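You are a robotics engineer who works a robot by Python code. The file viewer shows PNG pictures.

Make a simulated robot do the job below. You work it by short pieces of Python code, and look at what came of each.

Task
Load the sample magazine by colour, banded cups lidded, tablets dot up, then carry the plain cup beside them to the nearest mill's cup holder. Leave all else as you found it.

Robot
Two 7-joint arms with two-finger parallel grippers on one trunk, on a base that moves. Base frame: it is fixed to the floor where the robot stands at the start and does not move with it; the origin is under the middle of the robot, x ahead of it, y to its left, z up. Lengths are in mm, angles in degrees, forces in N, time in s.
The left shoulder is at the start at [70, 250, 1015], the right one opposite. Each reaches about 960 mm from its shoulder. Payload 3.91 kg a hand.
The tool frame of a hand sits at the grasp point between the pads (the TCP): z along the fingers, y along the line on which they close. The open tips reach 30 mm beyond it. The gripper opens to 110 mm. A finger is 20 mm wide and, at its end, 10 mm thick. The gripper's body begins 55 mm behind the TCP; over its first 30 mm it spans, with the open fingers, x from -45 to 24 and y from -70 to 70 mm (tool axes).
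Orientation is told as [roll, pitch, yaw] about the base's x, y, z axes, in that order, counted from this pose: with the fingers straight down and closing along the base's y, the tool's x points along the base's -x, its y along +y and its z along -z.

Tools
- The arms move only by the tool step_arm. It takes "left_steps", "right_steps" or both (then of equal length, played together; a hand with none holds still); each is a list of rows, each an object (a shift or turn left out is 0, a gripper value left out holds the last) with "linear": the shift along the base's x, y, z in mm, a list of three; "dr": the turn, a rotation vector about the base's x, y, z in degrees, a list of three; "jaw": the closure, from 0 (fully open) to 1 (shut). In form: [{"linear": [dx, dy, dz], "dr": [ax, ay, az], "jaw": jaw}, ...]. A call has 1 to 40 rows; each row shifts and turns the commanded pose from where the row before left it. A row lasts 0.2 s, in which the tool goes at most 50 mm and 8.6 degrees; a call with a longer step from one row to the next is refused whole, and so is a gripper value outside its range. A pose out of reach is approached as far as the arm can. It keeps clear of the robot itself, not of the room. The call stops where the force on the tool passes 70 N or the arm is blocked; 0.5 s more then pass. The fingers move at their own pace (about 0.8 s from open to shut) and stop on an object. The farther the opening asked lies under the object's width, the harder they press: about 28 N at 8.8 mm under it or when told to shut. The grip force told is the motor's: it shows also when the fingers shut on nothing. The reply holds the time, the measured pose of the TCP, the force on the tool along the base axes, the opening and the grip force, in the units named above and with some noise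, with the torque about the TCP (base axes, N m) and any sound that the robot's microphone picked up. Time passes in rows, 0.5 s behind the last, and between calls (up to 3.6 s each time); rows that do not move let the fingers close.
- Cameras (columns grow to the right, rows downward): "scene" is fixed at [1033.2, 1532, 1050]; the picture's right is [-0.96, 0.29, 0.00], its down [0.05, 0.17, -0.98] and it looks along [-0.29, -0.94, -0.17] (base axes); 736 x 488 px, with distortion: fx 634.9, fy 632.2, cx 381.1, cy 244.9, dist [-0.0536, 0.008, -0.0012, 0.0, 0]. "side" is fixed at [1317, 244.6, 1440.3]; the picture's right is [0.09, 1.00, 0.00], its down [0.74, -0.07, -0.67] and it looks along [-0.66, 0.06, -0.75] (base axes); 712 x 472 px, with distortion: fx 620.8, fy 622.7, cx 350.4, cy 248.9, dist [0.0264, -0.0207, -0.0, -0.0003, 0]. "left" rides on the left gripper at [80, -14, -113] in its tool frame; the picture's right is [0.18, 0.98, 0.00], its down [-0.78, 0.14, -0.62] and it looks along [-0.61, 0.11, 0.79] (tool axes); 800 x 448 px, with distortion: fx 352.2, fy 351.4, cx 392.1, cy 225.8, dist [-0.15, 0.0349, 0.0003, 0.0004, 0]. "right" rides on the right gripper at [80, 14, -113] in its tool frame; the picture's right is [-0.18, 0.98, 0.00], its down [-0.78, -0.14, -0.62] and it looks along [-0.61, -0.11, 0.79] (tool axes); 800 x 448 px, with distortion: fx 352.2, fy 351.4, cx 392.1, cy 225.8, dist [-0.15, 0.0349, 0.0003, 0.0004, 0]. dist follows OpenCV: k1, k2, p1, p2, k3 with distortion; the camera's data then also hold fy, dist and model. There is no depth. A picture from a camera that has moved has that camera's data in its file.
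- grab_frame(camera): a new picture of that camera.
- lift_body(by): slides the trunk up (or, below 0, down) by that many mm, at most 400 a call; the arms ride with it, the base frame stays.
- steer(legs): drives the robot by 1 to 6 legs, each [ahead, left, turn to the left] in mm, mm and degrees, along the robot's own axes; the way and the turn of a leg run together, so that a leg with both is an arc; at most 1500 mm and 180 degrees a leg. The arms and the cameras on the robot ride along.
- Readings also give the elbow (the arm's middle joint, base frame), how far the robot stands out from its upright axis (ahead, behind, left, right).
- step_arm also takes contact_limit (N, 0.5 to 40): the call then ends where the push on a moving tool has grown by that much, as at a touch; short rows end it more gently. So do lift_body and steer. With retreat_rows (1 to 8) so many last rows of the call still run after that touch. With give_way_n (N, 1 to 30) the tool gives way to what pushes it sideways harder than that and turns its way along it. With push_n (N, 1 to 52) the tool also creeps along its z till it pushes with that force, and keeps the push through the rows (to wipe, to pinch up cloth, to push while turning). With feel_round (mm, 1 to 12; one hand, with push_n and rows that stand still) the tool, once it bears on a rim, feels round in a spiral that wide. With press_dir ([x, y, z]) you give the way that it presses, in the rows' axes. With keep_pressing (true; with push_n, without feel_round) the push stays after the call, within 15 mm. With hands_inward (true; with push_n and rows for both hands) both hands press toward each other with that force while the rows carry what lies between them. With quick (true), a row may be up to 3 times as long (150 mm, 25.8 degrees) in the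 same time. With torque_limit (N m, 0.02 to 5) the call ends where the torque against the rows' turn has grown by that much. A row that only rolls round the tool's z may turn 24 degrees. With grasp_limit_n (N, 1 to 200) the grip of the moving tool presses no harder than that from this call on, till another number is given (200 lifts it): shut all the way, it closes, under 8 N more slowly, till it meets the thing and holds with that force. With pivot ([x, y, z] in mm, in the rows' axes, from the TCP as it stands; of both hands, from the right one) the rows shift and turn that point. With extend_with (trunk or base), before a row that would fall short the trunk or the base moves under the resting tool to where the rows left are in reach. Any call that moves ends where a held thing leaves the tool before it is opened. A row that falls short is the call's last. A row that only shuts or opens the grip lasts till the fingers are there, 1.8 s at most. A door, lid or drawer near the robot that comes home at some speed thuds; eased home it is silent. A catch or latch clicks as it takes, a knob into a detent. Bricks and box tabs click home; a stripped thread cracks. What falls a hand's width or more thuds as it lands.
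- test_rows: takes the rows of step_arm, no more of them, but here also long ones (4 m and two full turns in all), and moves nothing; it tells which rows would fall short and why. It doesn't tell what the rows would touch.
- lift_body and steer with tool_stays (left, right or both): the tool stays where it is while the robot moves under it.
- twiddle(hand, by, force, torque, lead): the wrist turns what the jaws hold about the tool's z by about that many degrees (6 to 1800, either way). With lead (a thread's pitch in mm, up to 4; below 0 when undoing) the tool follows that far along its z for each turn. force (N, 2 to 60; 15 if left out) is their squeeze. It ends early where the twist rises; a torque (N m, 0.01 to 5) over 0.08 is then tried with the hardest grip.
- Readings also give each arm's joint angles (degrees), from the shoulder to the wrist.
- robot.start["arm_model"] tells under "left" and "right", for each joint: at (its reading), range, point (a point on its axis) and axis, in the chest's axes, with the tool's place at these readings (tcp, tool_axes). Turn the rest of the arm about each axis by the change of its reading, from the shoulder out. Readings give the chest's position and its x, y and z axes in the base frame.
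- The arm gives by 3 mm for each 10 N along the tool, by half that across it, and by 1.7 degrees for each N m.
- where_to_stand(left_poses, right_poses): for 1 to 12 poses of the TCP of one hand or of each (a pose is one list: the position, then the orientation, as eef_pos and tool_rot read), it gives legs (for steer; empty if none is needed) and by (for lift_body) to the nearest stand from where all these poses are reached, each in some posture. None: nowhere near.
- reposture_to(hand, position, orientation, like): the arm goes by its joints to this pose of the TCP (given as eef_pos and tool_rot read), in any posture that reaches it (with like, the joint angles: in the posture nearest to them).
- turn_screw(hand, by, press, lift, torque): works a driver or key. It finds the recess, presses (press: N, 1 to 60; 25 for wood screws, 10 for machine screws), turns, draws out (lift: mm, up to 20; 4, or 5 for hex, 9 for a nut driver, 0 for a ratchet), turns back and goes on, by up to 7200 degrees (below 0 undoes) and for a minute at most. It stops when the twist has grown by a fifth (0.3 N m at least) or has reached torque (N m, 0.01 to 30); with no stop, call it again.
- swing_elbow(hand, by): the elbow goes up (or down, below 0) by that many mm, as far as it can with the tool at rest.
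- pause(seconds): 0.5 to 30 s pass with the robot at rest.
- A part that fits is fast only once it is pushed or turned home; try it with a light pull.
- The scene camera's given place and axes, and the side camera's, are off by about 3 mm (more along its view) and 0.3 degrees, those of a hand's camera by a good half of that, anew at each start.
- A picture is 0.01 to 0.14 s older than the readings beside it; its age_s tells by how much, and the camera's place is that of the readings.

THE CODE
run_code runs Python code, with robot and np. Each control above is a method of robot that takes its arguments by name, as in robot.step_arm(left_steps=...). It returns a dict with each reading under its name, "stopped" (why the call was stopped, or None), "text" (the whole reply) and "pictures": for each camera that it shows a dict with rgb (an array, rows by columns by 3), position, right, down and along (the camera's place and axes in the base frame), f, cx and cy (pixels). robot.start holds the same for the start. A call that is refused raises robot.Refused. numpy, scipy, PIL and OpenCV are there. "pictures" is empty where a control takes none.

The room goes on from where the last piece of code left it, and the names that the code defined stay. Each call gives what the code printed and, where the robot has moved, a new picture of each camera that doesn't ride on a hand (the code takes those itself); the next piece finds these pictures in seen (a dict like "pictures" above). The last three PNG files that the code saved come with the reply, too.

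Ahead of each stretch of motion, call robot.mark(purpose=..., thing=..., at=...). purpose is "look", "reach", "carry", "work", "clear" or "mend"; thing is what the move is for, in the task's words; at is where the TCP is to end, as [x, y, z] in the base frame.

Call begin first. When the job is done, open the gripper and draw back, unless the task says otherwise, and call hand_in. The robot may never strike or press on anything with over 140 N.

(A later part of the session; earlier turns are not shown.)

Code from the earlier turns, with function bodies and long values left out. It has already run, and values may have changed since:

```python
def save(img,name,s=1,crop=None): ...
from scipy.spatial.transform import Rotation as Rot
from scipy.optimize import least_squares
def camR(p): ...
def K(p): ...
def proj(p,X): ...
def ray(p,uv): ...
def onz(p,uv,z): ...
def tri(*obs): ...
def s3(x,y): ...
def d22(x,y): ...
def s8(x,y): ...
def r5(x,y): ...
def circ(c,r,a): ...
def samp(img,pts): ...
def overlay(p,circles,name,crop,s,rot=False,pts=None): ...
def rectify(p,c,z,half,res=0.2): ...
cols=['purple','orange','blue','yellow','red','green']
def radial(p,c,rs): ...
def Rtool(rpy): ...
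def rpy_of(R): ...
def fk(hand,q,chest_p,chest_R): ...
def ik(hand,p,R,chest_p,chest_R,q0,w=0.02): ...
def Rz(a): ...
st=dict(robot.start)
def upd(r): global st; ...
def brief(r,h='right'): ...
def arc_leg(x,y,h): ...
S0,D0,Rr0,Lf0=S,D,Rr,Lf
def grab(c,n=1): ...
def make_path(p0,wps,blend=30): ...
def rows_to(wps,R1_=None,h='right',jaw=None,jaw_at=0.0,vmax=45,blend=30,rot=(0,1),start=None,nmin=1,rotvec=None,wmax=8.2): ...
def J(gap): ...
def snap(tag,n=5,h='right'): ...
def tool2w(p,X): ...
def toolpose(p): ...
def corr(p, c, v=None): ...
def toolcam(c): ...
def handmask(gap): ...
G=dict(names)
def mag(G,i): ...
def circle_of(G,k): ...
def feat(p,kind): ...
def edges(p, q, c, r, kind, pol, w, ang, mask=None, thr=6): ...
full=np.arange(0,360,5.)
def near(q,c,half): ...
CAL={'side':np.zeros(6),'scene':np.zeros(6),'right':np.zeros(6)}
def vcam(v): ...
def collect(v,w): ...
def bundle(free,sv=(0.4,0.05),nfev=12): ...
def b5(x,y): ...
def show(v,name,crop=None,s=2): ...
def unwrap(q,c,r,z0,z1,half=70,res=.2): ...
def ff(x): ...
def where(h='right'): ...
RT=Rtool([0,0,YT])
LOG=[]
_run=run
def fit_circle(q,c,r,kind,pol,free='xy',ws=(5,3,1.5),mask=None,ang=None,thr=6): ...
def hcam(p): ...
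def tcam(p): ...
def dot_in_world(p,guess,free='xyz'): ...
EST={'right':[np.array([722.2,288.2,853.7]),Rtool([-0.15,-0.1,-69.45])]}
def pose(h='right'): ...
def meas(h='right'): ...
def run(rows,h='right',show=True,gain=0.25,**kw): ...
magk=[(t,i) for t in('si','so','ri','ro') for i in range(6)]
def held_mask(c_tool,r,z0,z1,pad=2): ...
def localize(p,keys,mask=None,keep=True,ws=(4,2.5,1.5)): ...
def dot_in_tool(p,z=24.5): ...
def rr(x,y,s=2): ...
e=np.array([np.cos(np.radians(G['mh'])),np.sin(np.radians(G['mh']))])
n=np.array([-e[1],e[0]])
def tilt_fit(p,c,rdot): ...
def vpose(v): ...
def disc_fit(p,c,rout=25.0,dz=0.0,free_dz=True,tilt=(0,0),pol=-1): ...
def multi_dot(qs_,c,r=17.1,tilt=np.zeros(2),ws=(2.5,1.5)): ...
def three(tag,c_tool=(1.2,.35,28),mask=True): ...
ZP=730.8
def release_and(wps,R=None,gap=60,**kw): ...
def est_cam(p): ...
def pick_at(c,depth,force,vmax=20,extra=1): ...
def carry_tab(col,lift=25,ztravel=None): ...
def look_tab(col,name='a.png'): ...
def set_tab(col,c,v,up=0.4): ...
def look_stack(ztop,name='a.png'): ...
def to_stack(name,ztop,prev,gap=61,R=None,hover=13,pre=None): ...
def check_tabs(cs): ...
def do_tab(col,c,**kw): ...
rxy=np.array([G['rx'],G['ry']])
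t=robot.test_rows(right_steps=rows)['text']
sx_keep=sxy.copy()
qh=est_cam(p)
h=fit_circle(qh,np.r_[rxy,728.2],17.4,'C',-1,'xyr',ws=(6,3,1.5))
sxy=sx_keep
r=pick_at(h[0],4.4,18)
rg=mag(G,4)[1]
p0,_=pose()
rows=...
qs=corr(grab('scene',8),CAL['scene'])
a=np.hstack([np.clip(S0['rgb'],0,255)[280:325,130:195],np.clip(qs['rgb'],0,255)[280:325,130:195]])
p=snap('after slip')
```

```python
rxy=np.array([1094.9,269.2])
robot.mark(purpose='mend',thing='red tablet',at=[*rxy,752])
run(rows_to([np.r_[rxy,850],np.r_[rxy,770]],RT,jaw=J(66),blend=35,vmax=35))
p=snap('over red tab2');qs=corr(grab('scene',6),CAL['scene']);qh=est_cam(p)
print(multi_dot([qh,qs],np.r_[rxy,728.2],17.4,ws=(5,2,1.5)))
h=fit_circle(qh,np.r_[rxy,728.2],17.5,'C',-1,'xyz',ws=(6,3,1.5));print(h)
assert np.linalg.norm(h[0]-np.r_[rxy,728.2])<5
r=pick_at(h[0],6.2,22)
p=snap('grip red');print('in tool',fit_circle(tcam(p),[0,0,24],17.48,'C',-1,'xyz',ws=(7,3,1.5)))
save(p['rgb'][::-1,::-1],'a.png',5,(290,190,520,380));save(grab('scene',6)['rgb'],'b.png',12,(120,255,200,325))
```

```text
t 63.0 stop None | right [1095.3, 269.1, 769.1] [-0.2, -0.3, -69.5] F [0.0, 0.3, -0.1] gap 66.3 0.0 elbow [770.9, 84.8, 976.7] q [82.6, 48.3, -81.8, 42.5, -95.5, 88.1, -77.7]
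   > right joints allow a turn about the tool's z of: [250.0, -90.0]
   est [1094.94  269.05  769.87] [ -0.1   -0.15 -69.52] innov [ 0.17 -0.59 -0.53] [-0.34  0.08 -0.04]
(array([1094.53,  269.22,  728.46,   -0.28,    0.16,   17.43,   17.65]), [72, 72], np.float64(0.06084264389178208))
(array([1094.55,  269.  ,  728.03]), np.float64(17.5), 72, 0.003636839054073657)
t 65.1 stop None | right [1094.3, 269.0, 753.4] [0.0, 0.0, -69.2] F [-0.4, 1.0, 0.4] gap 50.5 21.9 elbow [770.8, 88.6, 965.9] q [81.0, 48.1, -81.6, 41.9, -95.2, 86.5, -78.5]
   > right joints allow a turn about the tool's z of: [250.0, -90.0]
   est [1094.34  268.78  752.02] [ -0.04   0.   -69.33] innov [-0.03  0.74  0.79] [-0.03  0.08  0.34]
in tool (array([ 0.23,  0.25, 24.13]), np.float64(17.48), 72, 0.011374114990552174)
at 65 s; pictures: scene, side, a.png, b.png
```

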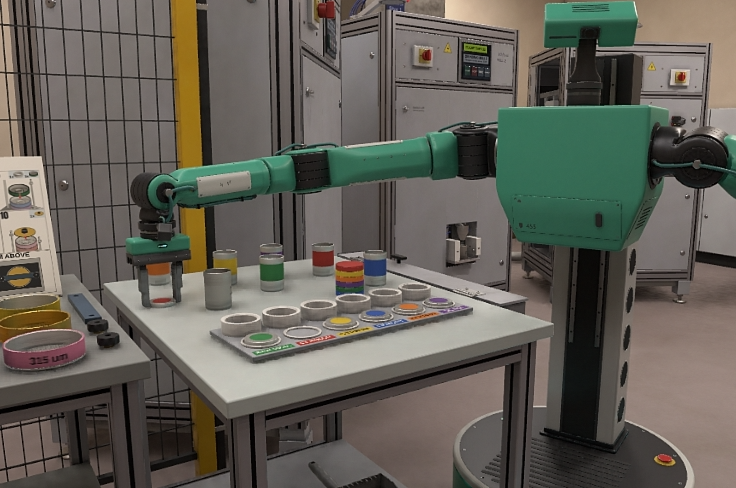

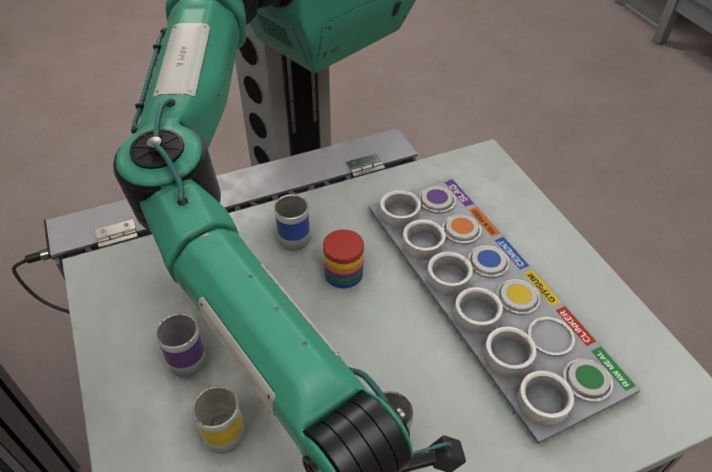

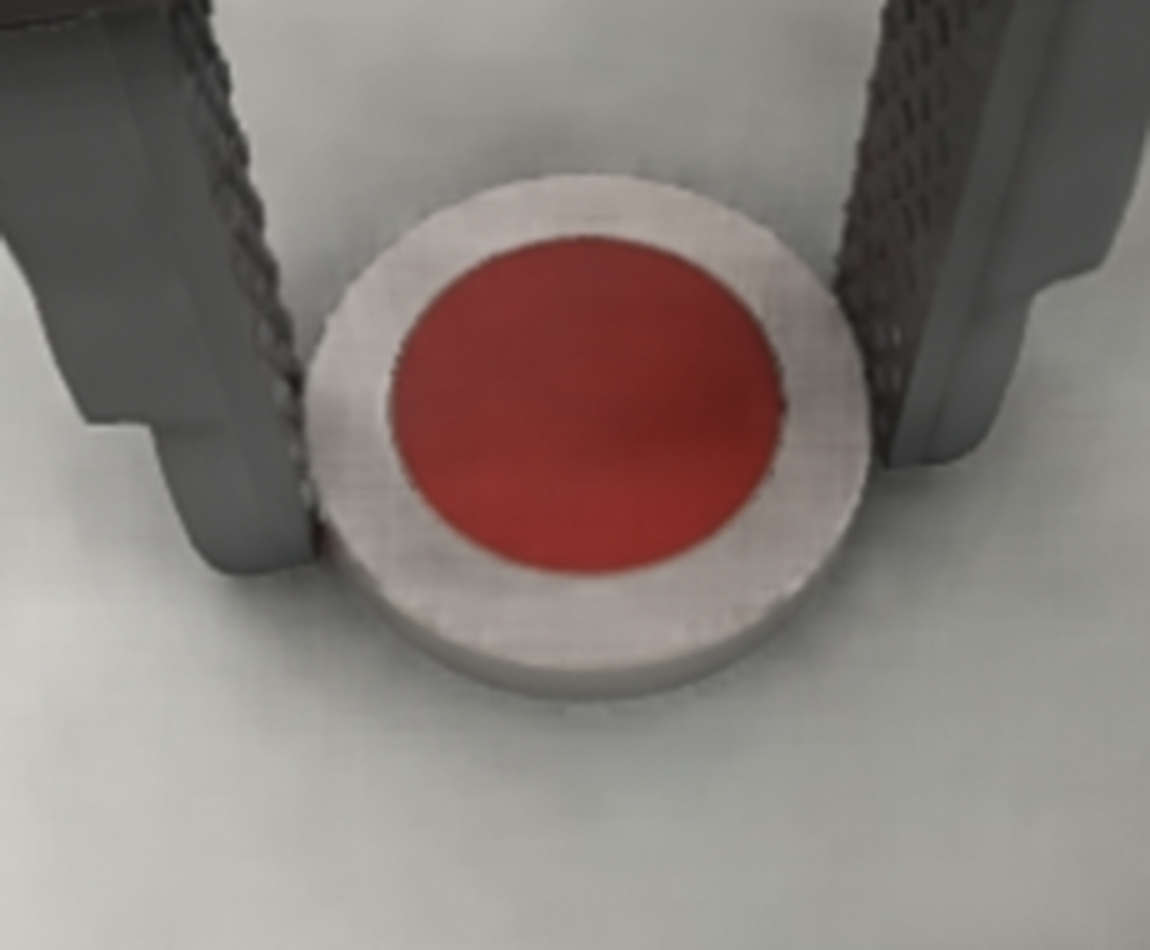

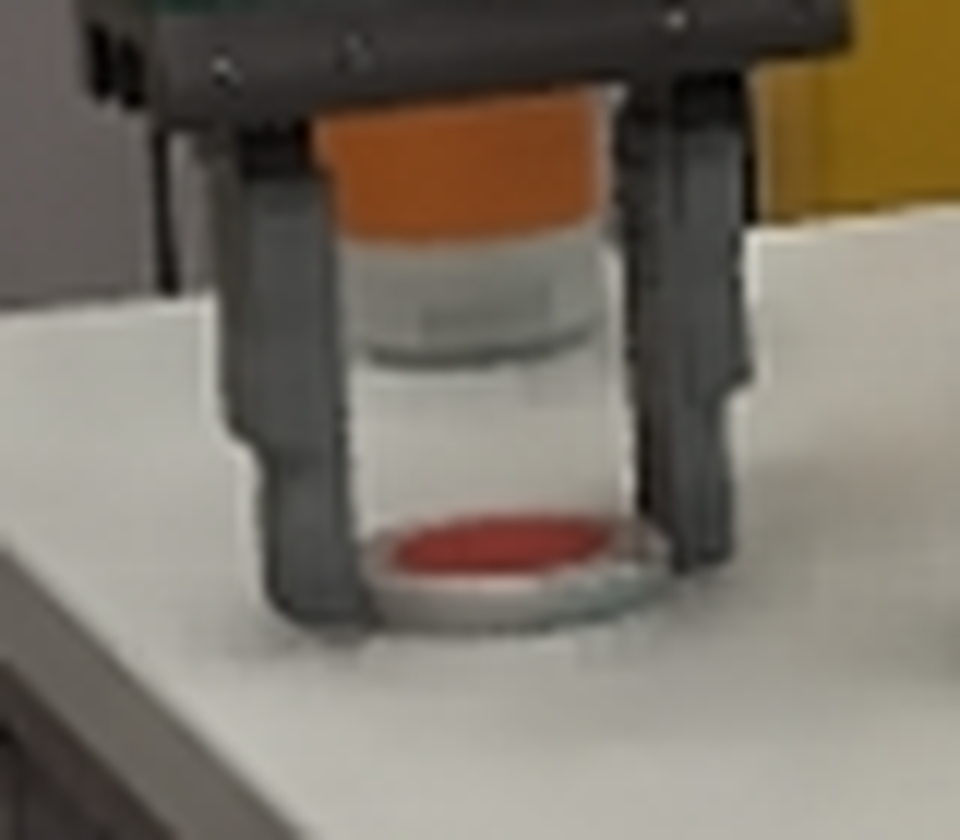

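```python
rg=mag(G,4)[1]
robot.mark(purpose='carry',thing='red tablet',at=[*rg,765])
r=run([{'linear':[0,0,z]} for z in (2,5,8,6)])
p=snap('lift red');c=fit_circle(tcam(p),[0,0,24],17.48,'C',-1,'xyz',ws=(7,3,1.5));print('in tool',c)
assert c[0] is not None and c[0][2]<25.2
p0,_=pose()
rows=rows_to([np.r_[p0[:2],852],np.r_[p0[:2]+(rg-p0[:2])*.55,852],np.r_[rg,820],np.r_[rg,778]],RT,blend=[25,50,20],vmax=30)
r=run(rows);assert not r['stopped']
res,v=look_tab('red')
```

```text
t 66.3 stop None | right [1096.3, 268.5, 772.8] [-0.1, 0.1, -69.2] F [0.0, 0.1, -0.7] gap 50.5 21.6 elbow [769.4, 81.2, 975.5] q [82.8, 48.6, -81.5, 42.8, -95.4, 88.4, -78.3]
   > right joints allow a turn about the tool's z of: [250.0, -90.0]
   est [1094.68  268.48  772.93] [ -0.09   0.05 -69.24] innov [ 1.35 -1.22 -0.36] [0.05 0.12 0.18]
in tool (array([ 0.24,  0.26, 24.11]), np.float64(17.48), 72, 0.0022359292870698213)
t 70.5 stop None | right [866.1, 555.7, 778.3] [0.3, 0.3, -69.6] F [0.6, 0.2, -1.4] gap 50.5 21.5 elbow [770.1, 195.3, 961.8] q [81.7, 32.5, -81.5, 72.4, -98.1, 91.2, -32.3]
   > right joints allow a turn about the tool's z of: [210.0, -140.0]
   est [867.68 557.2  778.04] [  0.13   0.14 -69.57] innov [-2.05 -1.37  0.16] [ 0.34 -0.14 -0.14]
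   loc [866.29 555.79 777.77] [  0.15   0.35 -69.61] n 677 res 0.28 v [ 0.19 -1.02 -0.11  0.08  0.09  0.07] vs est [-1.39 -1.41 -0.27]
(array([866.4 , 556.53, 754.12,   0.58,  -0.28,  17.43,  16.98]), [72, 72], np.float64(0.07455733949322985)) along -2.03 cross -0.32 in tool [ 0.51  0.3  23.65]
(array([866.36, 556.73, 754.42,   0.56,  -0.22,  17.39,  16.96,  17.05]), [72, 72, 72], np.float64(0.10363995404284534)) along -2.01 cross -0.12 in tool [ 0.71  0.32 23.36]
   hand only [866.38 556.65 754.3 ] [ 0.63  0.32 23.47]
at 71 s; pictures: scene, side, a.png
```

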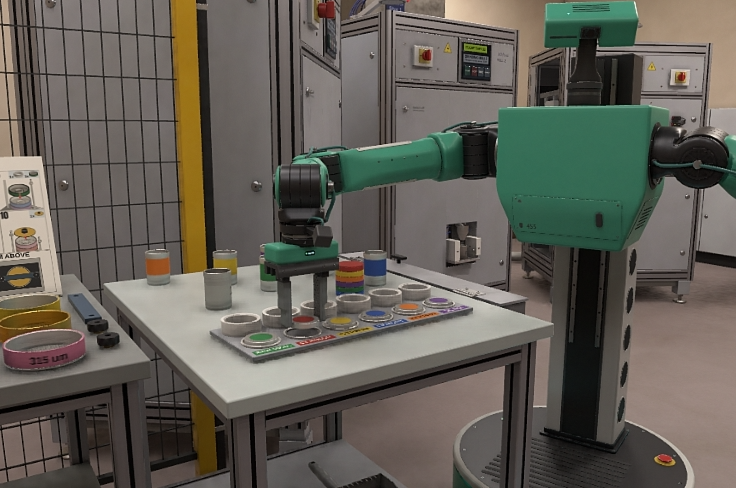

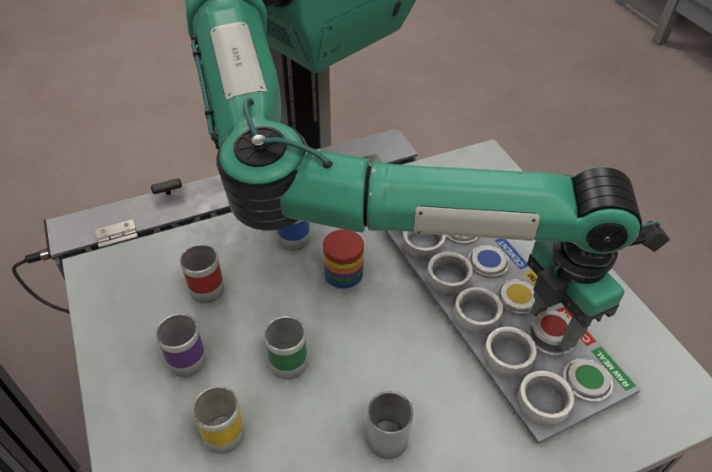

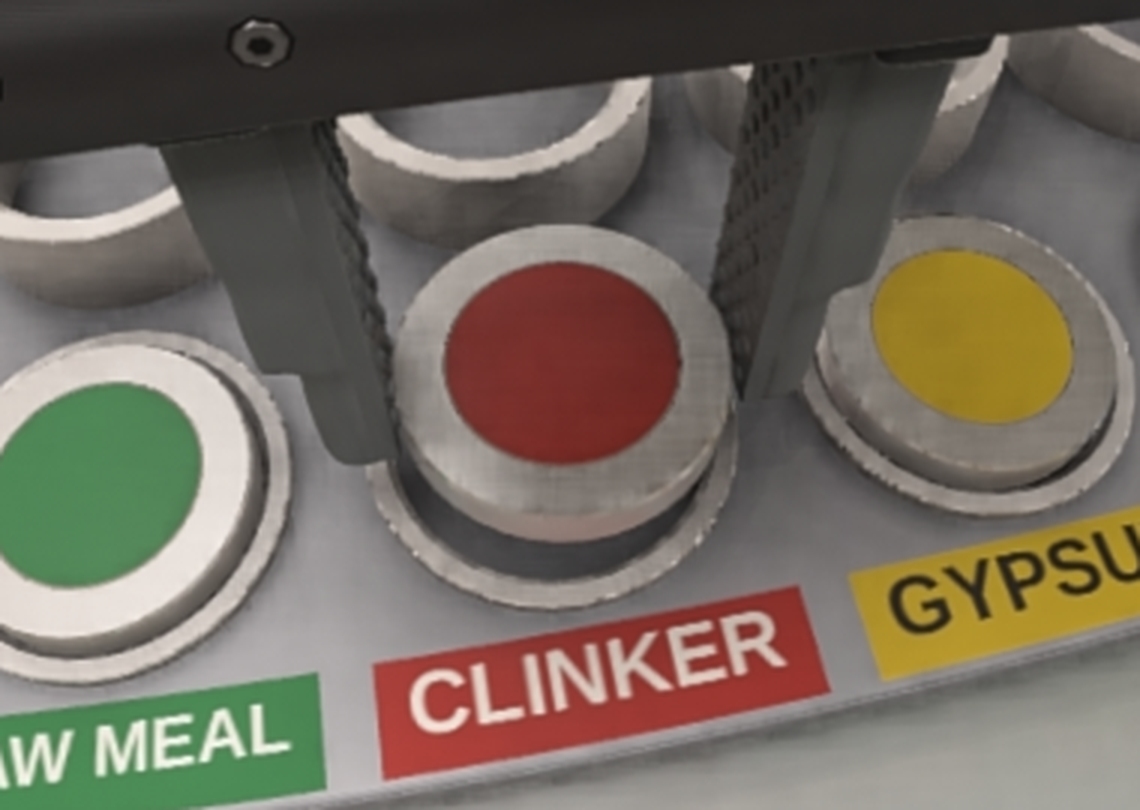

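```python
c1=res[0]+np.r_[0.4*e,0]
res,v=set_tab('red',c1,v,up=0)
```

```text
t 71.6 stop None | right [868.5, 558.7, 764.5] [0.3, 0.3, -69.6] F [-0.4, 0.7, -0.6] gap 50.5 21.1 elbow [765.1, 198.9, 958.1] q [80.9, 32.0, -81.8, 71.3, -98.6, 90.1, -32.9]
   > right joints allow a turn about the tool's z of: [210.0, -130.0]
   est [868.92 558.02 764.69] [  0.1    0.14 -69.54] innov [-0.73 -0.22  0.9 ] [ 0.32 -0.1  -0.09]
   loc [868.76 557.51 765.35] [  0.16   0.37 -69.56] n 543 res 0.25 v [ 0.49  0.23 -0.69  0.14 -0.    0.01] vs est [-0.16 -0.5   0.66]
(array([868.84, 558.35, 741.84,   0.58,  -0.04,  17.42,  17.21]), [72, 72], np.float64(0.052062560433000234)) along 0.89 cross 0.52 in tool [ 0.6   0.3  23.52]
(array([868.81, 558.47, 742.05,   0.53,  -0.08,  17.39,  17.21,  16.96]), [72, 72, 72], np.float64(0.08618268851540713)) along 0.90 cross 0.66 in tool [ 0.73  0.32 23.31]
   hand only [868.84 558.36 741.86] [ 0.61  0.31 23.5 ]
at 72 s; pictures: scene, side, a.png
```

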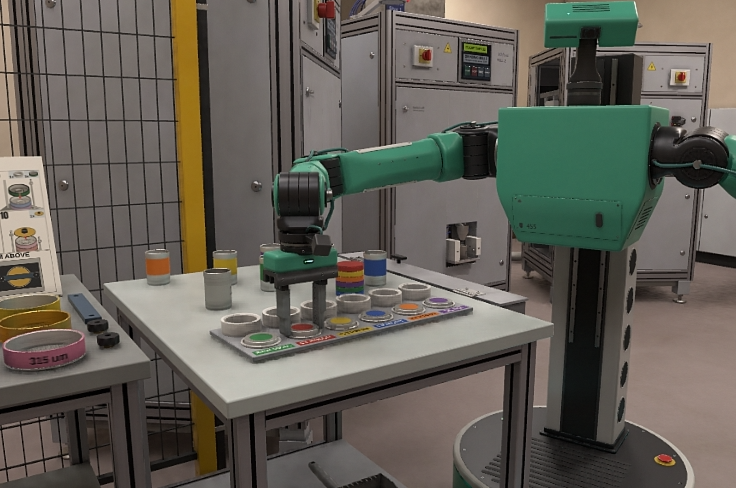

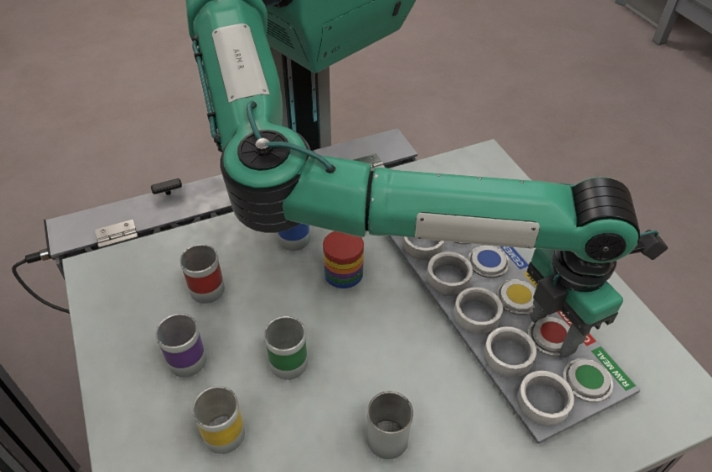

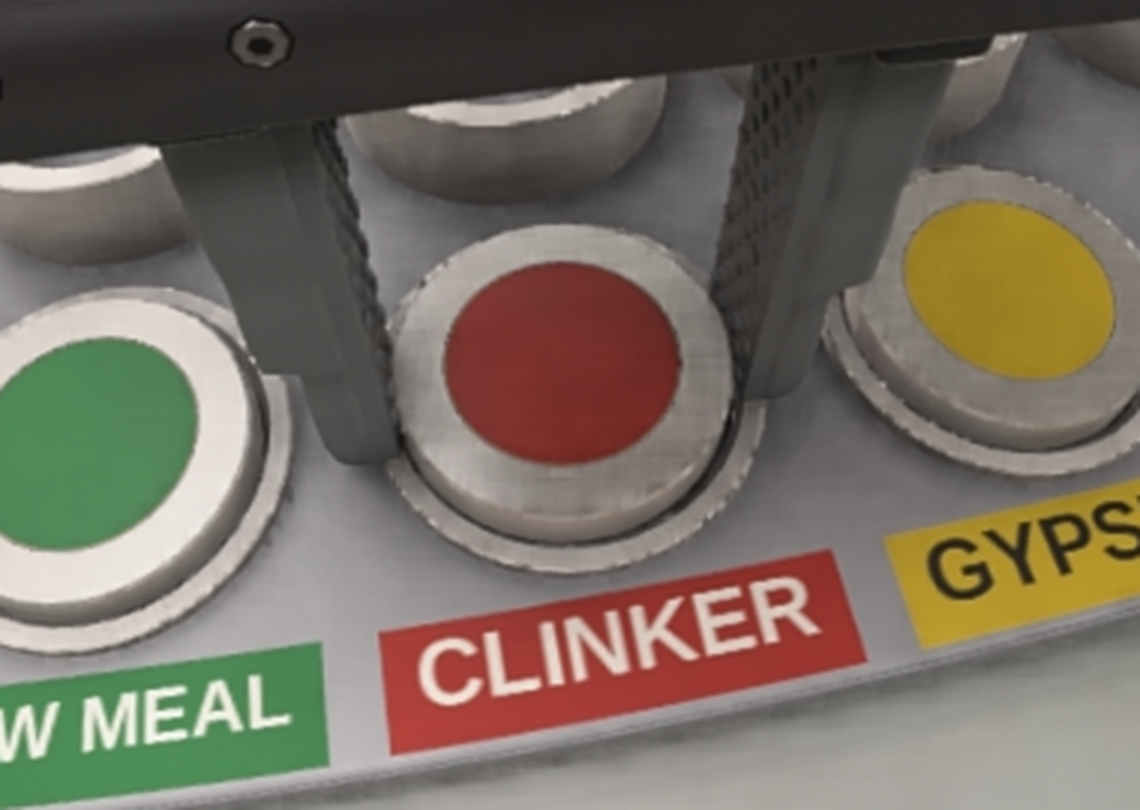

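```python
EST['right']=[v['tp'].copy(),Rtool([0.1,0.1,-69.55])]
def run(rows,h='right',show=True,gain=0.0,**kw):
    r=_run(rows,h,show,**kw); p,R=pose(h)
    for x in rows:
        p=p+np.array(x.get('linear',[0,0,0])); R=Rot.from_rotvec(x.get('dr',[0,0,0]),degrees=True).as_matrix()@R
    pm,Rm=meas(h); e_=pm-p; er=Rot.from_matrix(Rm@R.T).as_rotvec(degrees=True)
    reset=bool(r['stopped']) or np.linalg.norm(e_)>4.5
    EST[h]=[p+(1 if reset else gain)*e_,Rot.from_rotvec(er*(1 if reset else 0.15),degrees=True).as_matrix()@R]
    LOG.append((h,p,pm,r['stopped']))
    if show: print('   est',EST[h][0],rpy_of(EST[h][1]),'innov',e_,er)
    return r
robot.mark(purpose='clear',thing='red tablet',at=[868,557,810])
run([{'linear':np.r_[-0.8*e-0.4*n,-1.3].tolist()},{'jaw':J(59)}],show=False)
YC=20.55;RC=Rtool([0,0,YC]);ZC=791.8
def cupxy(c): return np.array([G[c+'x'],G[c+'y']])
p0,_=pose();cx=cupxy('green')
robot.mark(purpose='reach',thing='green cup',at=[*cx,ZC+5])
rows=rows_to([p0+[0,0,60],np.r_[cx+[0,110],860],np.r_[cx,860],np.r_[cx,835]],RC,jaw=J(72),jaw_at=0.2,blend=[30,50,15],rot=(0.12,0.95))
t=robot.test_rows(right_steps=rows)['text'];print(len(rows),t);assert 'every row' in t
run(rows)
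def cup_fit(q,c,ws=(4,2.5,1.5),mask=None,tilt=False,free_z=True):
    # c: rim centre; fits rim and band edges; returns x,y,z,(tilt)
    x=np.r_[c,0,0.]
    parts=[('L',1,G['rci'],0.,None)]+[('C',-1,G['rb0'],G['zb0']-G['zc'],60),('C',1,G['rb1'],G['zb1']-G['zc'],60)]
    def pts(x,r,dz,a): return circ([0,0,dz],r,a)@Rot.from_rotvec([x[3],x[4],0],degrees=True).as_matrix().T+x[:3]
    for w in ws:
        E=[]
        for kind,pol,r,dz,half in parts:
            cc=x[:3]+Rot.from_rotvec([x[3],x[4],0],degrees=True).apply([0,0,dz]); E.append(edges(q,q,cc,r,kind,pol,w,full if half is None else near(q,cc,half),mask,8))
        def f(y): return np.r_[np.concatenate([((proj(q,pts(y,pp[2],pp[3],E_[0]))-E_[1])*E_[2]).sum(1) for pp,E_ in zip(parts,E) if len(E_[0])]),y[3:]*(0.3 if tilt else 100),(y[2]-c[2])*(0.1 if free_z else 100)]
        s=least_squares(f,x,loss='cauchy',f_scale=.5);x=s.x
    return x,[len(E_[0]) for E_ in E],round(float(np.median(np.abs(s.fun))),2)
def look_cup(col,name='a.png'):
    p=snap('over '+col+' cup');qh=est_cam(p);m=handmask(p['gap'])
    x=cup_fit(qh,np.r_[cupxy(col),ZC],mask=m,free_z=False);x2=cup_fit(qh,x[0][:3],mask=m);print('cup',x,x2,'map',cupxy(col))
    c=x[0][:3];overlay(qh,[(c,G['rci']),(c+[0,0,G['zb0']-G['zc']],G['rb0']),(c+[0,0,-72.3],24.3)],name,(200,20,600,330),3,True);return c
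c=look_cup('green');check_tabs(['red'])
```

```text
16 every row is in reach
t 76.1 stop None | right [871.4, 202.0, 835.7] [0.0, 0.1, 20.7] F [0.5, -0.5, -0.7] gap 72.4 0.2 elbow [686.2, -117.6, 1006.7] q [79.4, 80.5, -76.5, 105.2, -90.9, 93.3, -137.4]
   > right joints allow a turn about the tool's z of: [310.0, -30.0]
   est [870.68 202.51 835.  ] [-0.01  0.02 20.57] innov [ 0.54 -0.04  0.13] [-0.08  0.08  0.11]
cup (array([870.2 , 202.19, 791.8 ,   0.  ,  -0.  ]), [63, 0, 0], 0.17) (array([869.81, 202.13, 792.5 ,  -0.  ,  -0.  ]), [67, 0, 0], 0.08) map [870.68 202.51]
red along 0.59 cross 0.51 z 739.28 tilt [-0.58  0.05] [72, 72]
at 76 s; pictures: scene, side, a.png
```

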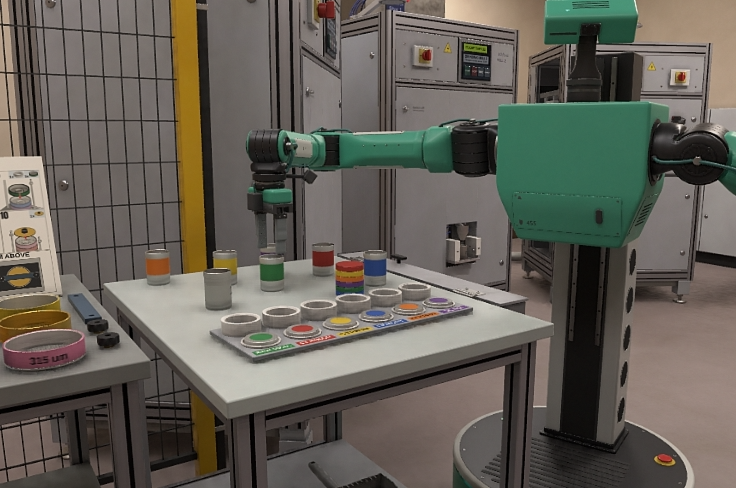

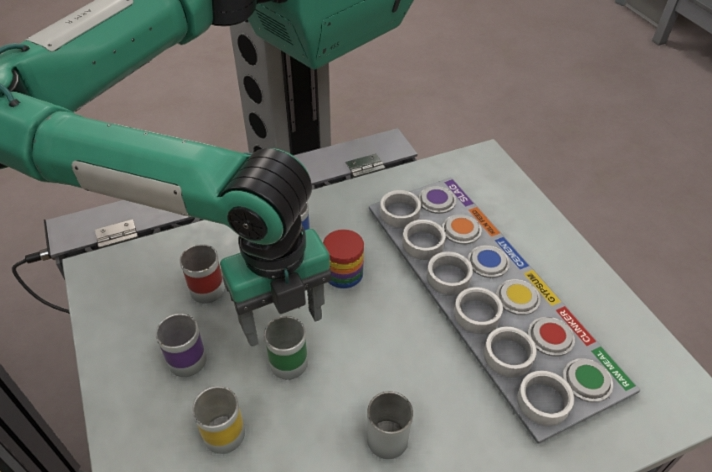

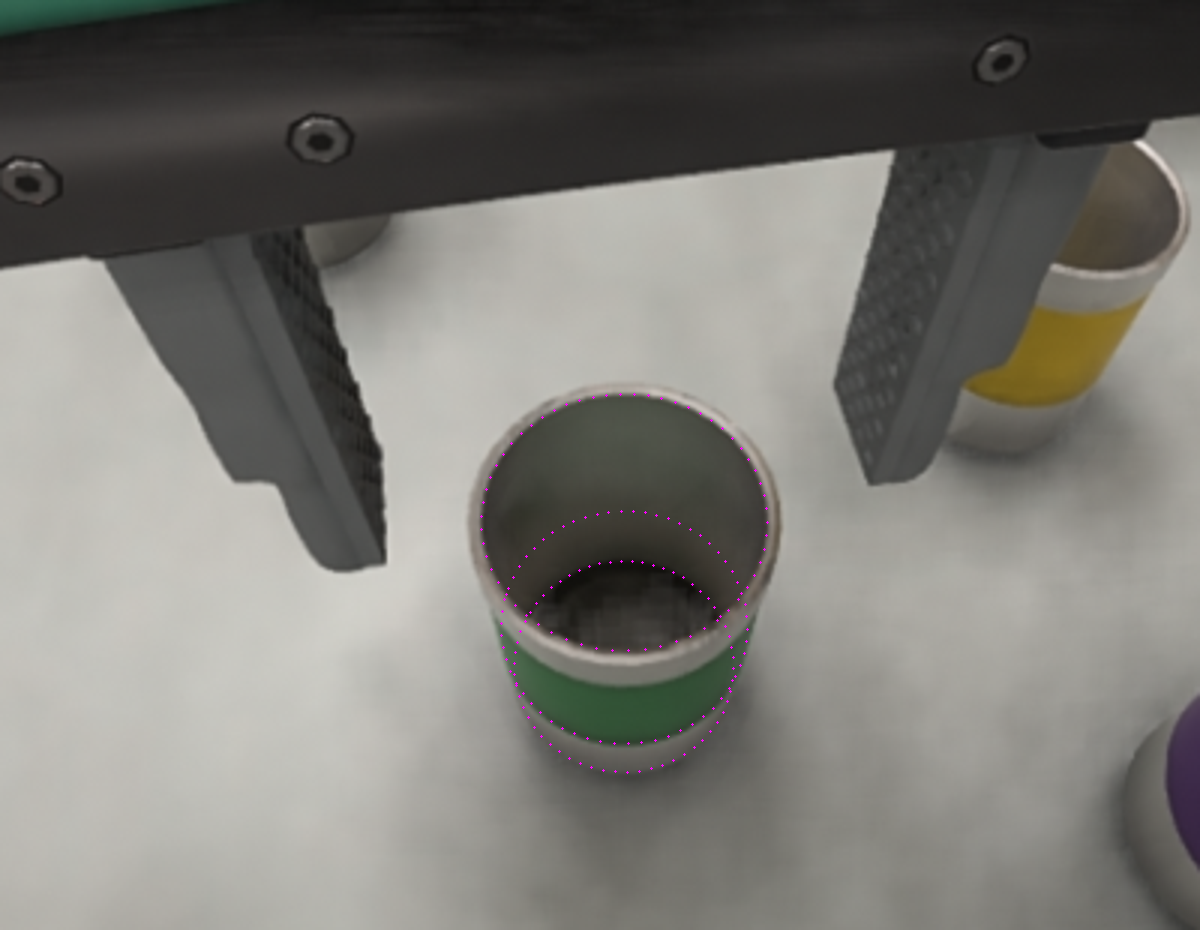

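```python
def cup_fit(q,c,ws=(4,2.5,1.5),mask=None,tilt=False,free_z=True,up=1):
    x=np.r_[c,0,0.]
    parts=[('L',1,G['rci'],0.,None,8)]+[('C',-1,G['rb0'],up*(G['zb0']-G['zc']),60,3),('C',1,G['rb1'],up*(G['zb1']-G['zc']),60,3)]
    def pts(x,r,dz,a): return circ([0,0,dz],r,a)@Rot.from_rotvec([x[3],x[4],0],degrees=True).as_matrix().T+x[:3]
    for w in ws:
        E=[]
        for kind,pol,r,dz,half,thr in parts:
            cc=x[:3]+Rot.from_rotvec([x[3],x[4],0],degrees=True).apply([0,0,dz]); E.append(edges(q,q,cc,r,kind,pol,w,full if half is None else near(q,cc,half),mask,thr))
        def f(y): return np.r_[np.concatenate([((proj(q,pts(y,pp[2],pp[3],E_[0]))-E_[1])*E_[2]).sum(1) for pp,E_ in zip(parts,E) if len(E_[0])]),y[3:]*(0.3 if tilt else 100),(y[2]-c[2])*(0.1 if free_z else 100)]
        s=least_squares(f,x,loss='cauchy',f_scale=.5);x=s.x
    return x,[len(E_[0]) for E_ in E],round(float(np.median(np.abs(s.fun))),2)
def pick_cup(c,force=22):
    p0,R=pose(); tgt=np.array([c[0],c[1],ZC])-R@np.array([0.0,0.27,5])
    rows=rows_to([np.r_[tgt[:2],p0[2]-10],tgt],None,vmax=18,blend=5,nmin=2)
    rows[-1]['jaw']=J(60); rows+=[{'jaw':1.0},{}]
    r=run(rows,grasp_limit_n=force); assert 47<r['right_finger_gap']<54 and not r['stopped']
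def held_cup(p):
    return cup_fit(tcam(p),[0,0.27,5],mask=handmask(p['gap']+3),tilt=True,up=-1)
HOV=ZP+72.3+5+21.1+9   # cup's foot 9 mm over the socket
def carry_cup(col,zt=886,via=None):
    s_=mag(G,cols.index(col))[0];p0,_=pose()
    robot.mark(purpose='carry',thing=col+' cup',at=[*s_,808])
    wps=[np.r_[p0[:2],zt]]+([np.r_[via,zt]] if via is not None else [])+[np.r_[s_,zt],np.r_[s_,HOV]]
    rows=[{'linear':[0,0,3]}]+rows_to(wps,RC,blend=[18]+[60]*(via is not None)+[22],vmax=38,rot=(0.15,0.85),start=(p0+[0,0,3],pose()[1]))
    t=robot.test_rows(right_steps=rows)['text'];assert 'every row' in t,t
    r=run(rows);assert not r['stopped']
def look_sock(col,name='a.png',skip=()):
    i=cols.index(col);p=snap('sock '+col);x=held_cup(p);print('in tool',x);x=x[0]
    keys=[k for k in magk if not(k[0] in('si','so') and k[1] in skip) and k[0]!='ri']
    v=localize(p,keys,held_mask(x[:3],26,x[2],x[2]+72.3,1.5));qh=vcam(v)
    foot_t=x[:3]+Rot.from_rotvec([x[3],x[4],0],degrees=True).apply([0,0,72.3])
    fw=v['tp']+v['tR']@foot_t; p0,R=pose(); fe=p0+R@foot_t; s_=mag(G,i)[0]
    print('foot in tool',foot_t,'| seen: along %.2f cross %.2f z %.2f | commanded: along %.2f cross %.2f z %.2f'%((fw[:2]-s_)@e,(fw[:2]-s_)@n,fw[2],(fe[:2]-s_)@e,(fe[:2]-s_)@n,fe[2]))
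    overlay(qh,[(np.r_[s_,G['zs']],G['rsi']),(np.r_[s_,G['zs']],G['rso']),(fw,24.3),(v['tp']+v['tR']@x[:3],G['rci'])],name,(200,20,600,330),3,True)
    return fw,fe,v
pick_cup(c)
p=snap('grip cup');print('in tool',held_cup(p))
carry_cup('green')
fw,fe,v=look_sock('green')
save(grab('scene',5)['rgb'],'b.png',8,(190,240,310,360))
```

```text
t 78.3 stop None | right [871.3, 203.6, 797.1] [0.1, 0.0, 20.4] F [-0.7, 1.2, 0.0] gap 50.8 21.9 elbow [685.9, -118.6, 1000.1] q [75.7, 80.4, -78.1, 105.1, -92.8, 88.3, -137.3]
   > right joints allow a turn about the tool's z of: [310.0, -30.0]
   est [870.29 201.93 796.8 ] [ 0.    0.02 20.55] innov [0.83 1.97 0.48] [ 0.06  0.02 -0.12]
in tool (array([ 0.94,  0.5 ,  4.38,  0.58, -0.92]), [55, 25, 21], 0.27)
t 81.9 stop None | right [961.5, 518.6, 839.7] [-0.1, 0.0, 20.5] F [0.4, -0.1, -1.1] gap 50.8 22.8 elbow [772.0, 199.3, 998.9] q [86.4, 32.1, -79.0, 56.3, -97.7, 95.6, -138.3]
   > right joints allow a turn about the tool's z of: [310.0, -30.0]
   est [962.02 518.01 838.2 ] [-0.02 -0.   20.55] innov [-0.71  0.74  1.37] [-0.12 -0.08  0.01]
in tool (array([0.55, 0.37, 4.43, 0.29, 0.04]), [48, 25, 22], 0.12)
   loc [961.01 518.66 839.5 ] [-0.17 -0.06 20.63] n 195 res 0.19 v [-0.09 -0.27  0.07  0.01  0.01  0.  ] vs est [-1.01  0.65  1.3 ]
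foot in tool [ 0.6   0.01 76.73] | seen: along -1.24 cross 0.75 z 762.77 | commanded: along -0.59 cross -0.02 z 761.47
at 82 s; pictures: scene, side, a.png, b.png
```

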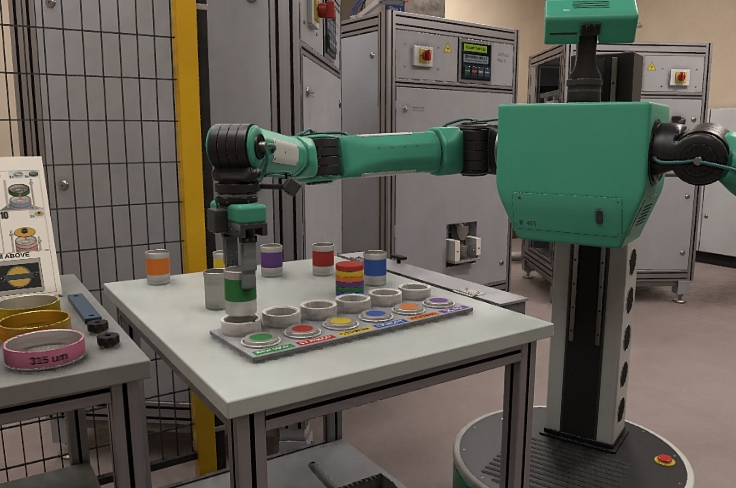

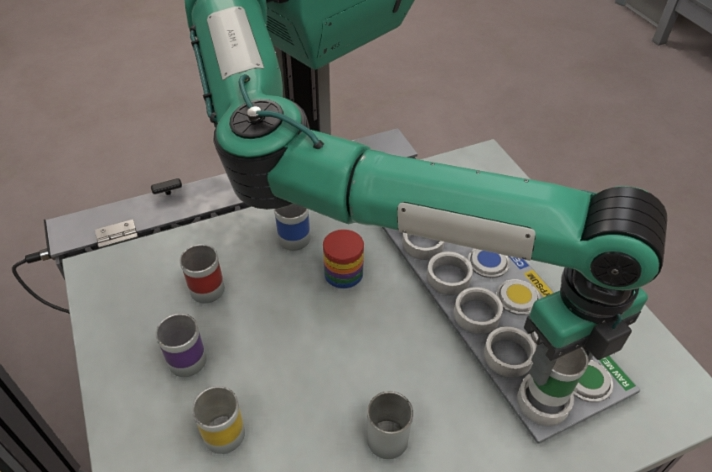

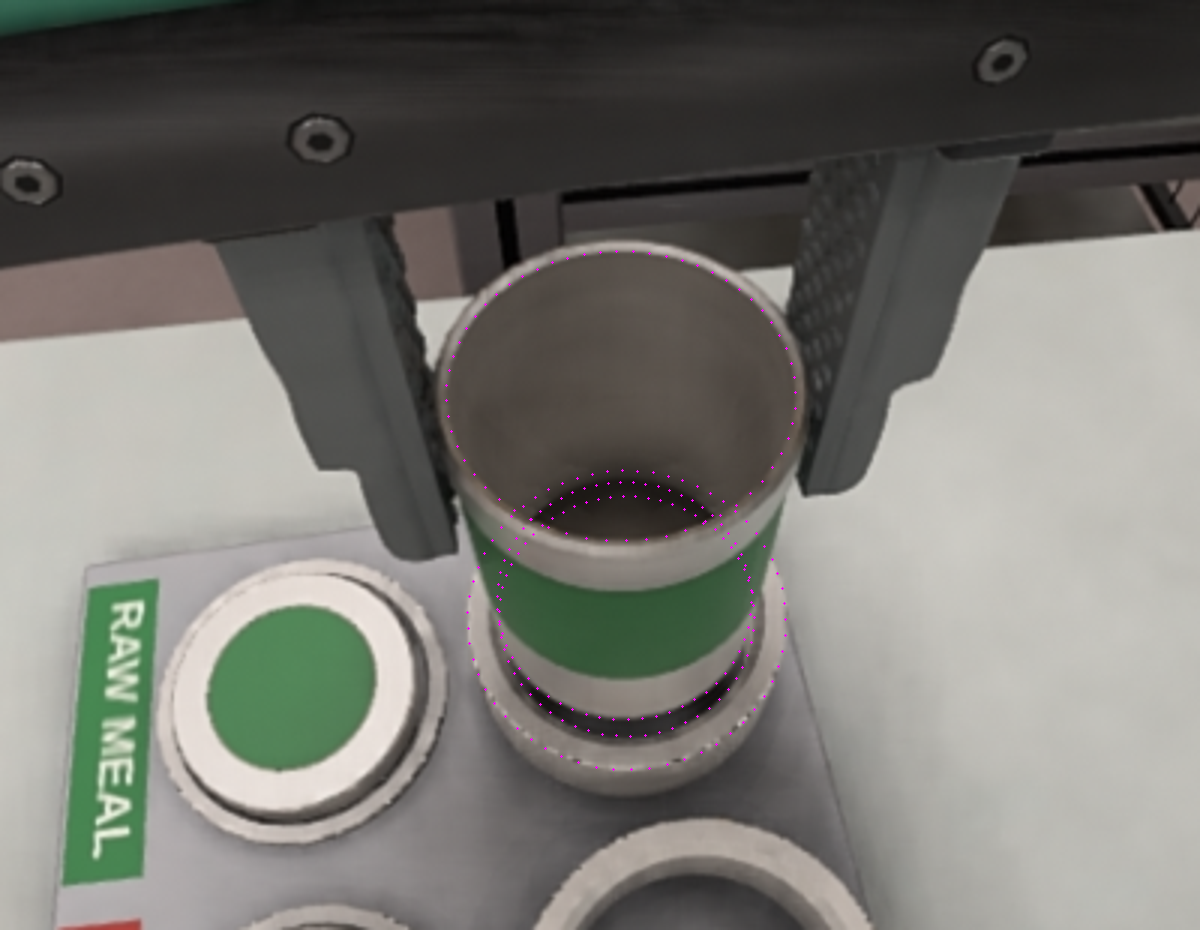

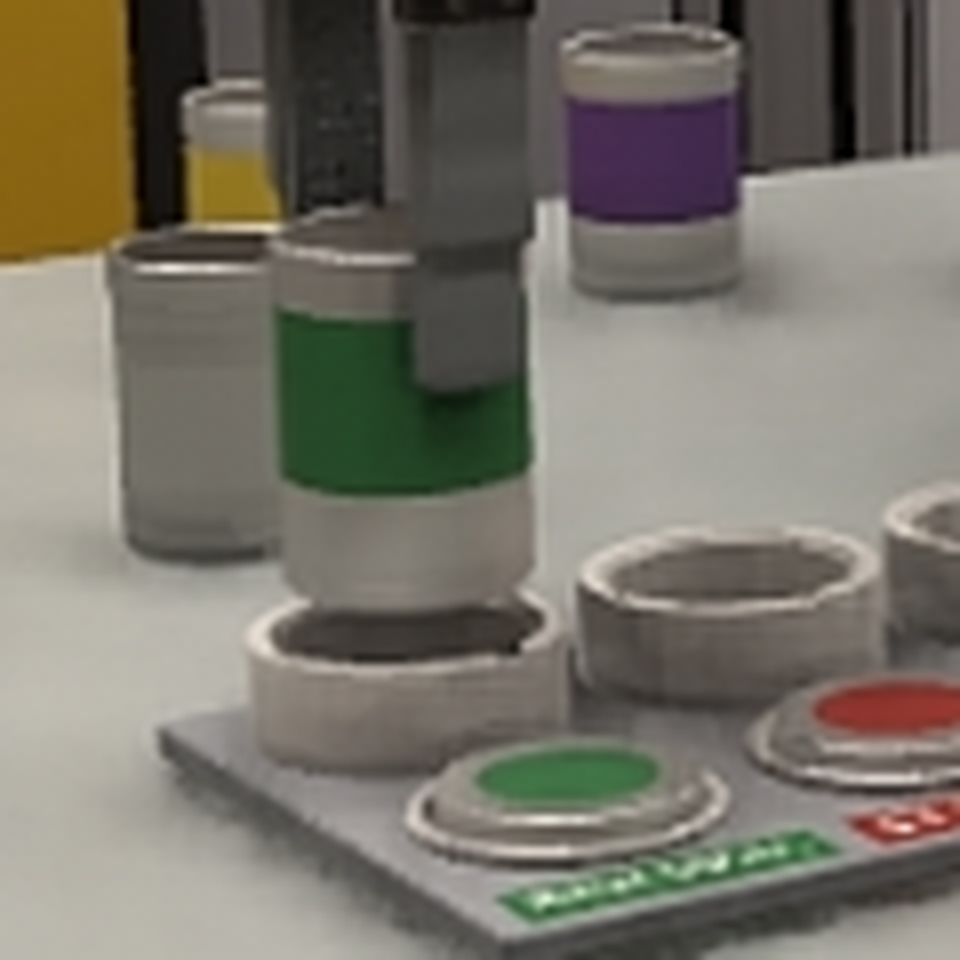

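```python
def set_cup(col,fw,fe,wv=0.5):
    s_=mag(G,cols.index(col))[0];f=wv*fw+(1-wv)*fe;d=np.r_[s_,ZP-0.2]-f;p0,_=pose()
    rows=rows_to([p0+[d[0],d[1],-5],p0+d],None,vmax=5,blend=2)
    r=run(rows,contact_limit=5); return r
r=set_cup('green',fw,fe)
fw,fe,v=look_sock('green')
```

```text
t 83.8 stop None | right [961.9, 519.9, 807.8] [0.0, 0.0, 20.5] F [0.6, -1.4, 1.3] gap 50.8 22.6 elbow [768.5, 201.2, 980.4] q [84.0, 31.9, -79.6, 55.6, -98.4, 92.9, -138.7]
   > right joints allow a turn about the tool's z of: [310.0, -30.0]
   est [963.   517.99 806.68] [-0.03 -0.   20.55] innov [-0.65  1.67  1.64] [-0.07 -0.02 -0.03]
in tool (array([ 0.67,  0.54,  4.57,  0.74, -0.66]), [49, 25, 22], 0.23)
   loc [962.5  518.13 808.02] [-0.26  0.06 20.54] n 162 res 0.19 v [-0.26 -1.12 -0.76 -0.08  0.03 -0.01] vs est [-0.51  0.13  1.34]
foot in tool [-0.16 -0.4  76.86] | seen: along 0.56 cross -0.81 z 731.16 | commanded: along 1.08 cross -0.81 z 729.82
at 84 s; pictures: scene, side, a.png
```

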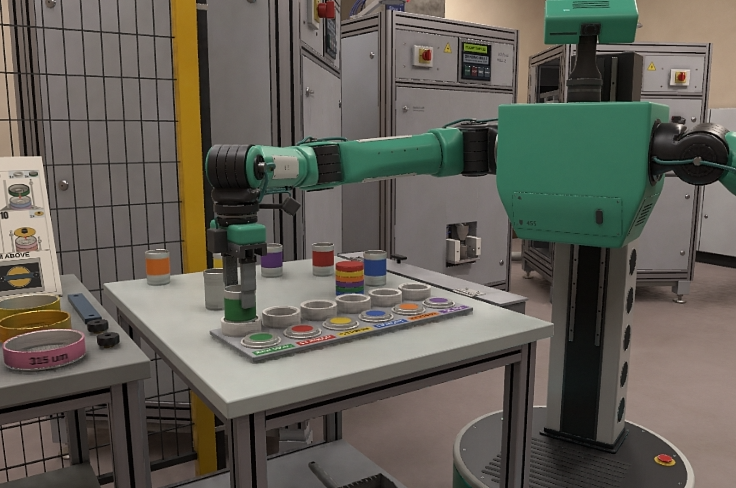

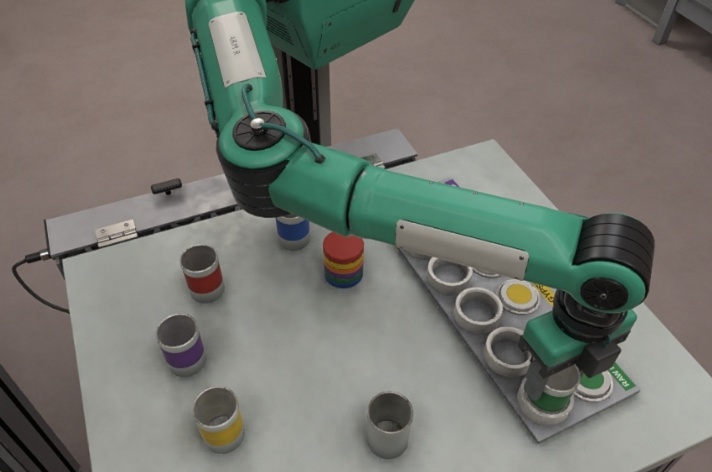

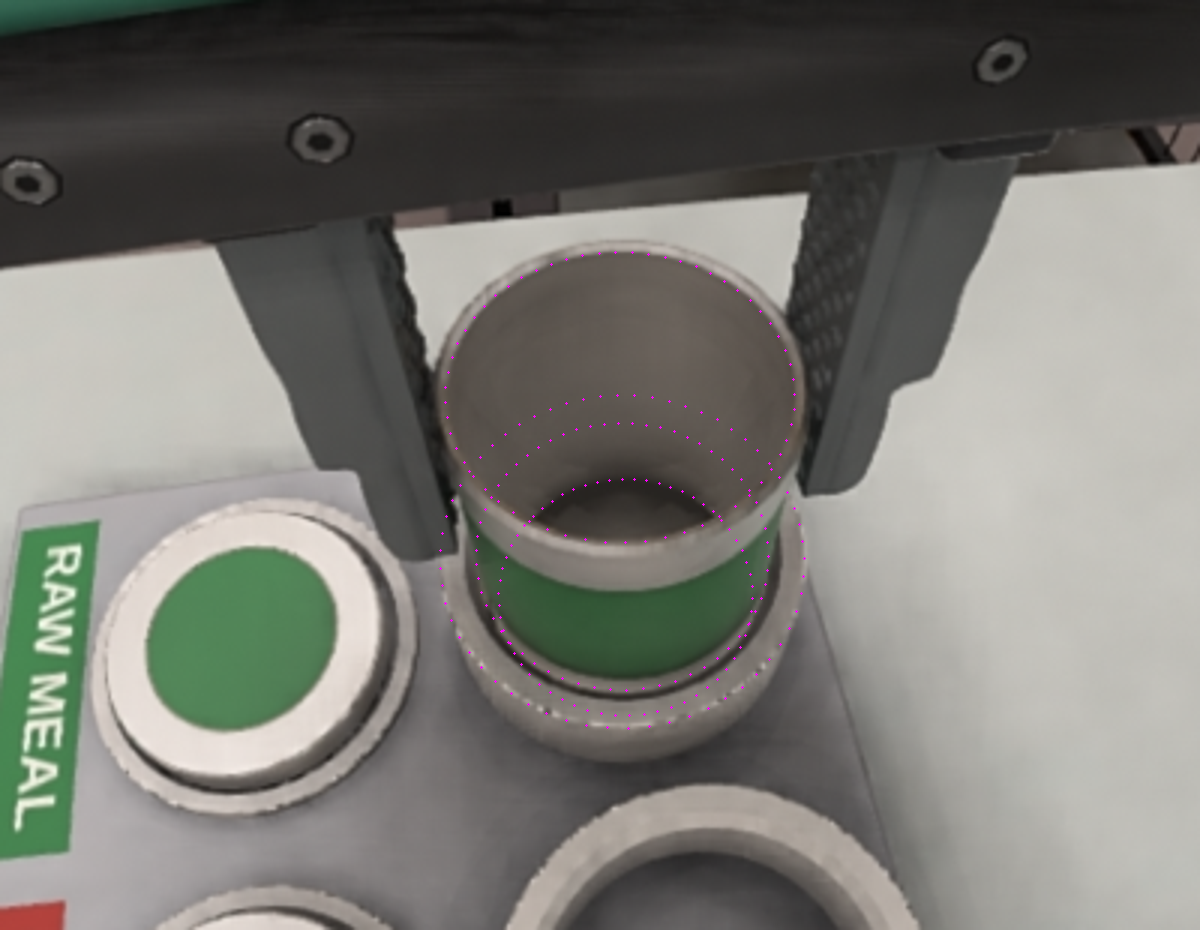

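```python
def to_cup(col,prev,yaw=YC):
    p0,_=pose();cx=cupxy(col)
    robot.mark(purpose='clear',thing=prev,at=(p0+[0,0,50]).tolist())
    run([{'jaw':J(64)}],show=False)
    robot.mark(purpose='reach',thing=col+' cup',at=[*cx,ZC+5])
    rows=rows_to([np.r_[p0[:2],866],np.r_[cx,862],np.r_[cx,835]],Rtool([0,0,yaw]),jaw=J(72),jaw_at=0.25,blend=[20,18],rot=(0.15,0.9))
    t=robot.test_rows(right_steps=rows)['text'];assert 'every row' in t,t
    r=run(rows);assert not r['stopped']
def do_cup(col,prev,yaw=YC,skip=(),via=None):
    to_cup(col,prev,yaw)
    c=look_cup(col,'b.png'); assert np.linalg.norm(c[:2]-cupxy(col))<6
    pick_cup(c); carry_cup(col,via=via)
    fw,fe,v=look_sock(col,'c.png',skip); s_=mag(G,cols.index(col))[0]
    assert np.linalg.norm(fw[:2]-s_)<4 and np.linalg.norm(fw-fe)<3.5
    r=set_cup(col,fw,fe)
    return look_sock(col,'a.png',skip)
EST['right'][0]+=np.array([-0.3,0.3,0.7])
fw,fe,v=do_cup('red','green cup',skip=(5,))
```

```text
t 89.0 stop None | right [736.0, 88.0, 833.7] [0.2, -0.1, 20.6] F [1.4, -0.8, -0.5] gap 71.8 0.1 elbow [542.8, -229.5, 1033.2] q [78.2, 107.3, -77.6, 130.0, -86.6, 88.4, -138.8]
   > right joints allow a turn about the tool's z of: [310.0, -30.0]
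   est [735.71  87.31 835.  ] [ 0.02 -0.01 20.56] innov [-0.62  0.97 -1.78] [ 0.17 -0.02  0.08]
cup (array([736.78,  87.07, 791.8 ,  -0.  ,   0.  ]), [71, 25, 25], 0.41) (array([736.02,  86.93, 794.17,  -0.  ,   0.  ]), [72, 25, 25], 0.11) map [735.71  87.31]
t 91.0 stop None | right [737.7, 89.4, 794.4] [0.3, 0.0, 20.6] F [0.4, 0.7, 0.7] gap 50.7 22.2 elbow [546.8, -227.3, 1036.9] q [74.9, 106.9, -81.7, 129.6, -90.4, 82.2, -138.8]
   > right joints allow a turn about the tool's z of: [310.0, -30.0]
   est [736.88  86.82 796.8 ] [ 0.06 -0.   20.56] innov [ 0.37  1.88 -1.96] [0.24 0.15 0.02]
t 95.7 stop None | right [892.2, 492.3, 837.2] [-0.1, -0.1, 20.7] F [-0.9, 0.8, -2.1] gap 50.7 22.2 elbow [774.1, 142.4, 975.4] q [83.5, 40.3, -75.7, 77.4, -97.3, 98.4, -125.9]
   > right joints allow a turn about the tool's z of: [300.0, -40.0]
   est [892.79 492.03 838.2 ] [-0.02 -0.03 20.56] innov [-0.77  0.36 -1.52] [-0.03 -0.23  0.08]
in tool (array([1.69, 0.3 , 2.87, 0.07, 0.06]), [46, 25, 24], 0.09)
   loc [892.25 491.95 836.04] [-0.2  -0.28 20.63] n 214 res 0.20 v [ 0.41 -0.47 -0.1  -0.08 -0.01  0.07] vs est [-0.54 -0.08 -2.16]
foot in tool [ 1.77  0.21 75.17] | seen: along -1.93 cross 0.07 z 760.86 | commanded: along -1.73 cross 0.19 z 763.02
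t 97.8 stop None | right [893.9, 493.9, 806.5] [-0.1, -0.1, 20.7] F [0.1, 0.4, 0.0] gap 50.7 22.5 elbow [771.4, 139.7, 963.6] q [81.2, 40.2, -76.5, 76.9, -98.5, 95.8, -126.3]
   > right joints allow a turn about the tool's z of: [300.0, -40.0]
   est [894.55 492.55 806.86] [-0.03 -0.05 20.57] innov [-0.55  1.13 -0.17] [-0.04 -0.13  0.07]
in tool (array([ 1.71,  0.33,  3.  ,  0.23, -0.44]), [45, 25, 24], 0.13)
   loc [894.21 492.   806.35] [-0.18 -0.15 20.61] n 185 res 0.20 v [ 0.14 -1.34 -0.5  -0.1   0.    0.05] vs est [-0.33 -0.55 -0.51]
foot in tool [ 1.16  0.04 75.3 ] | seen: along 0.36 cross -0.73 z 731.05 | commanded: along 0.74 cross -0.12 z 731.56
at 98 s; pictures: scene, side, b.png, c.png, a.png
```

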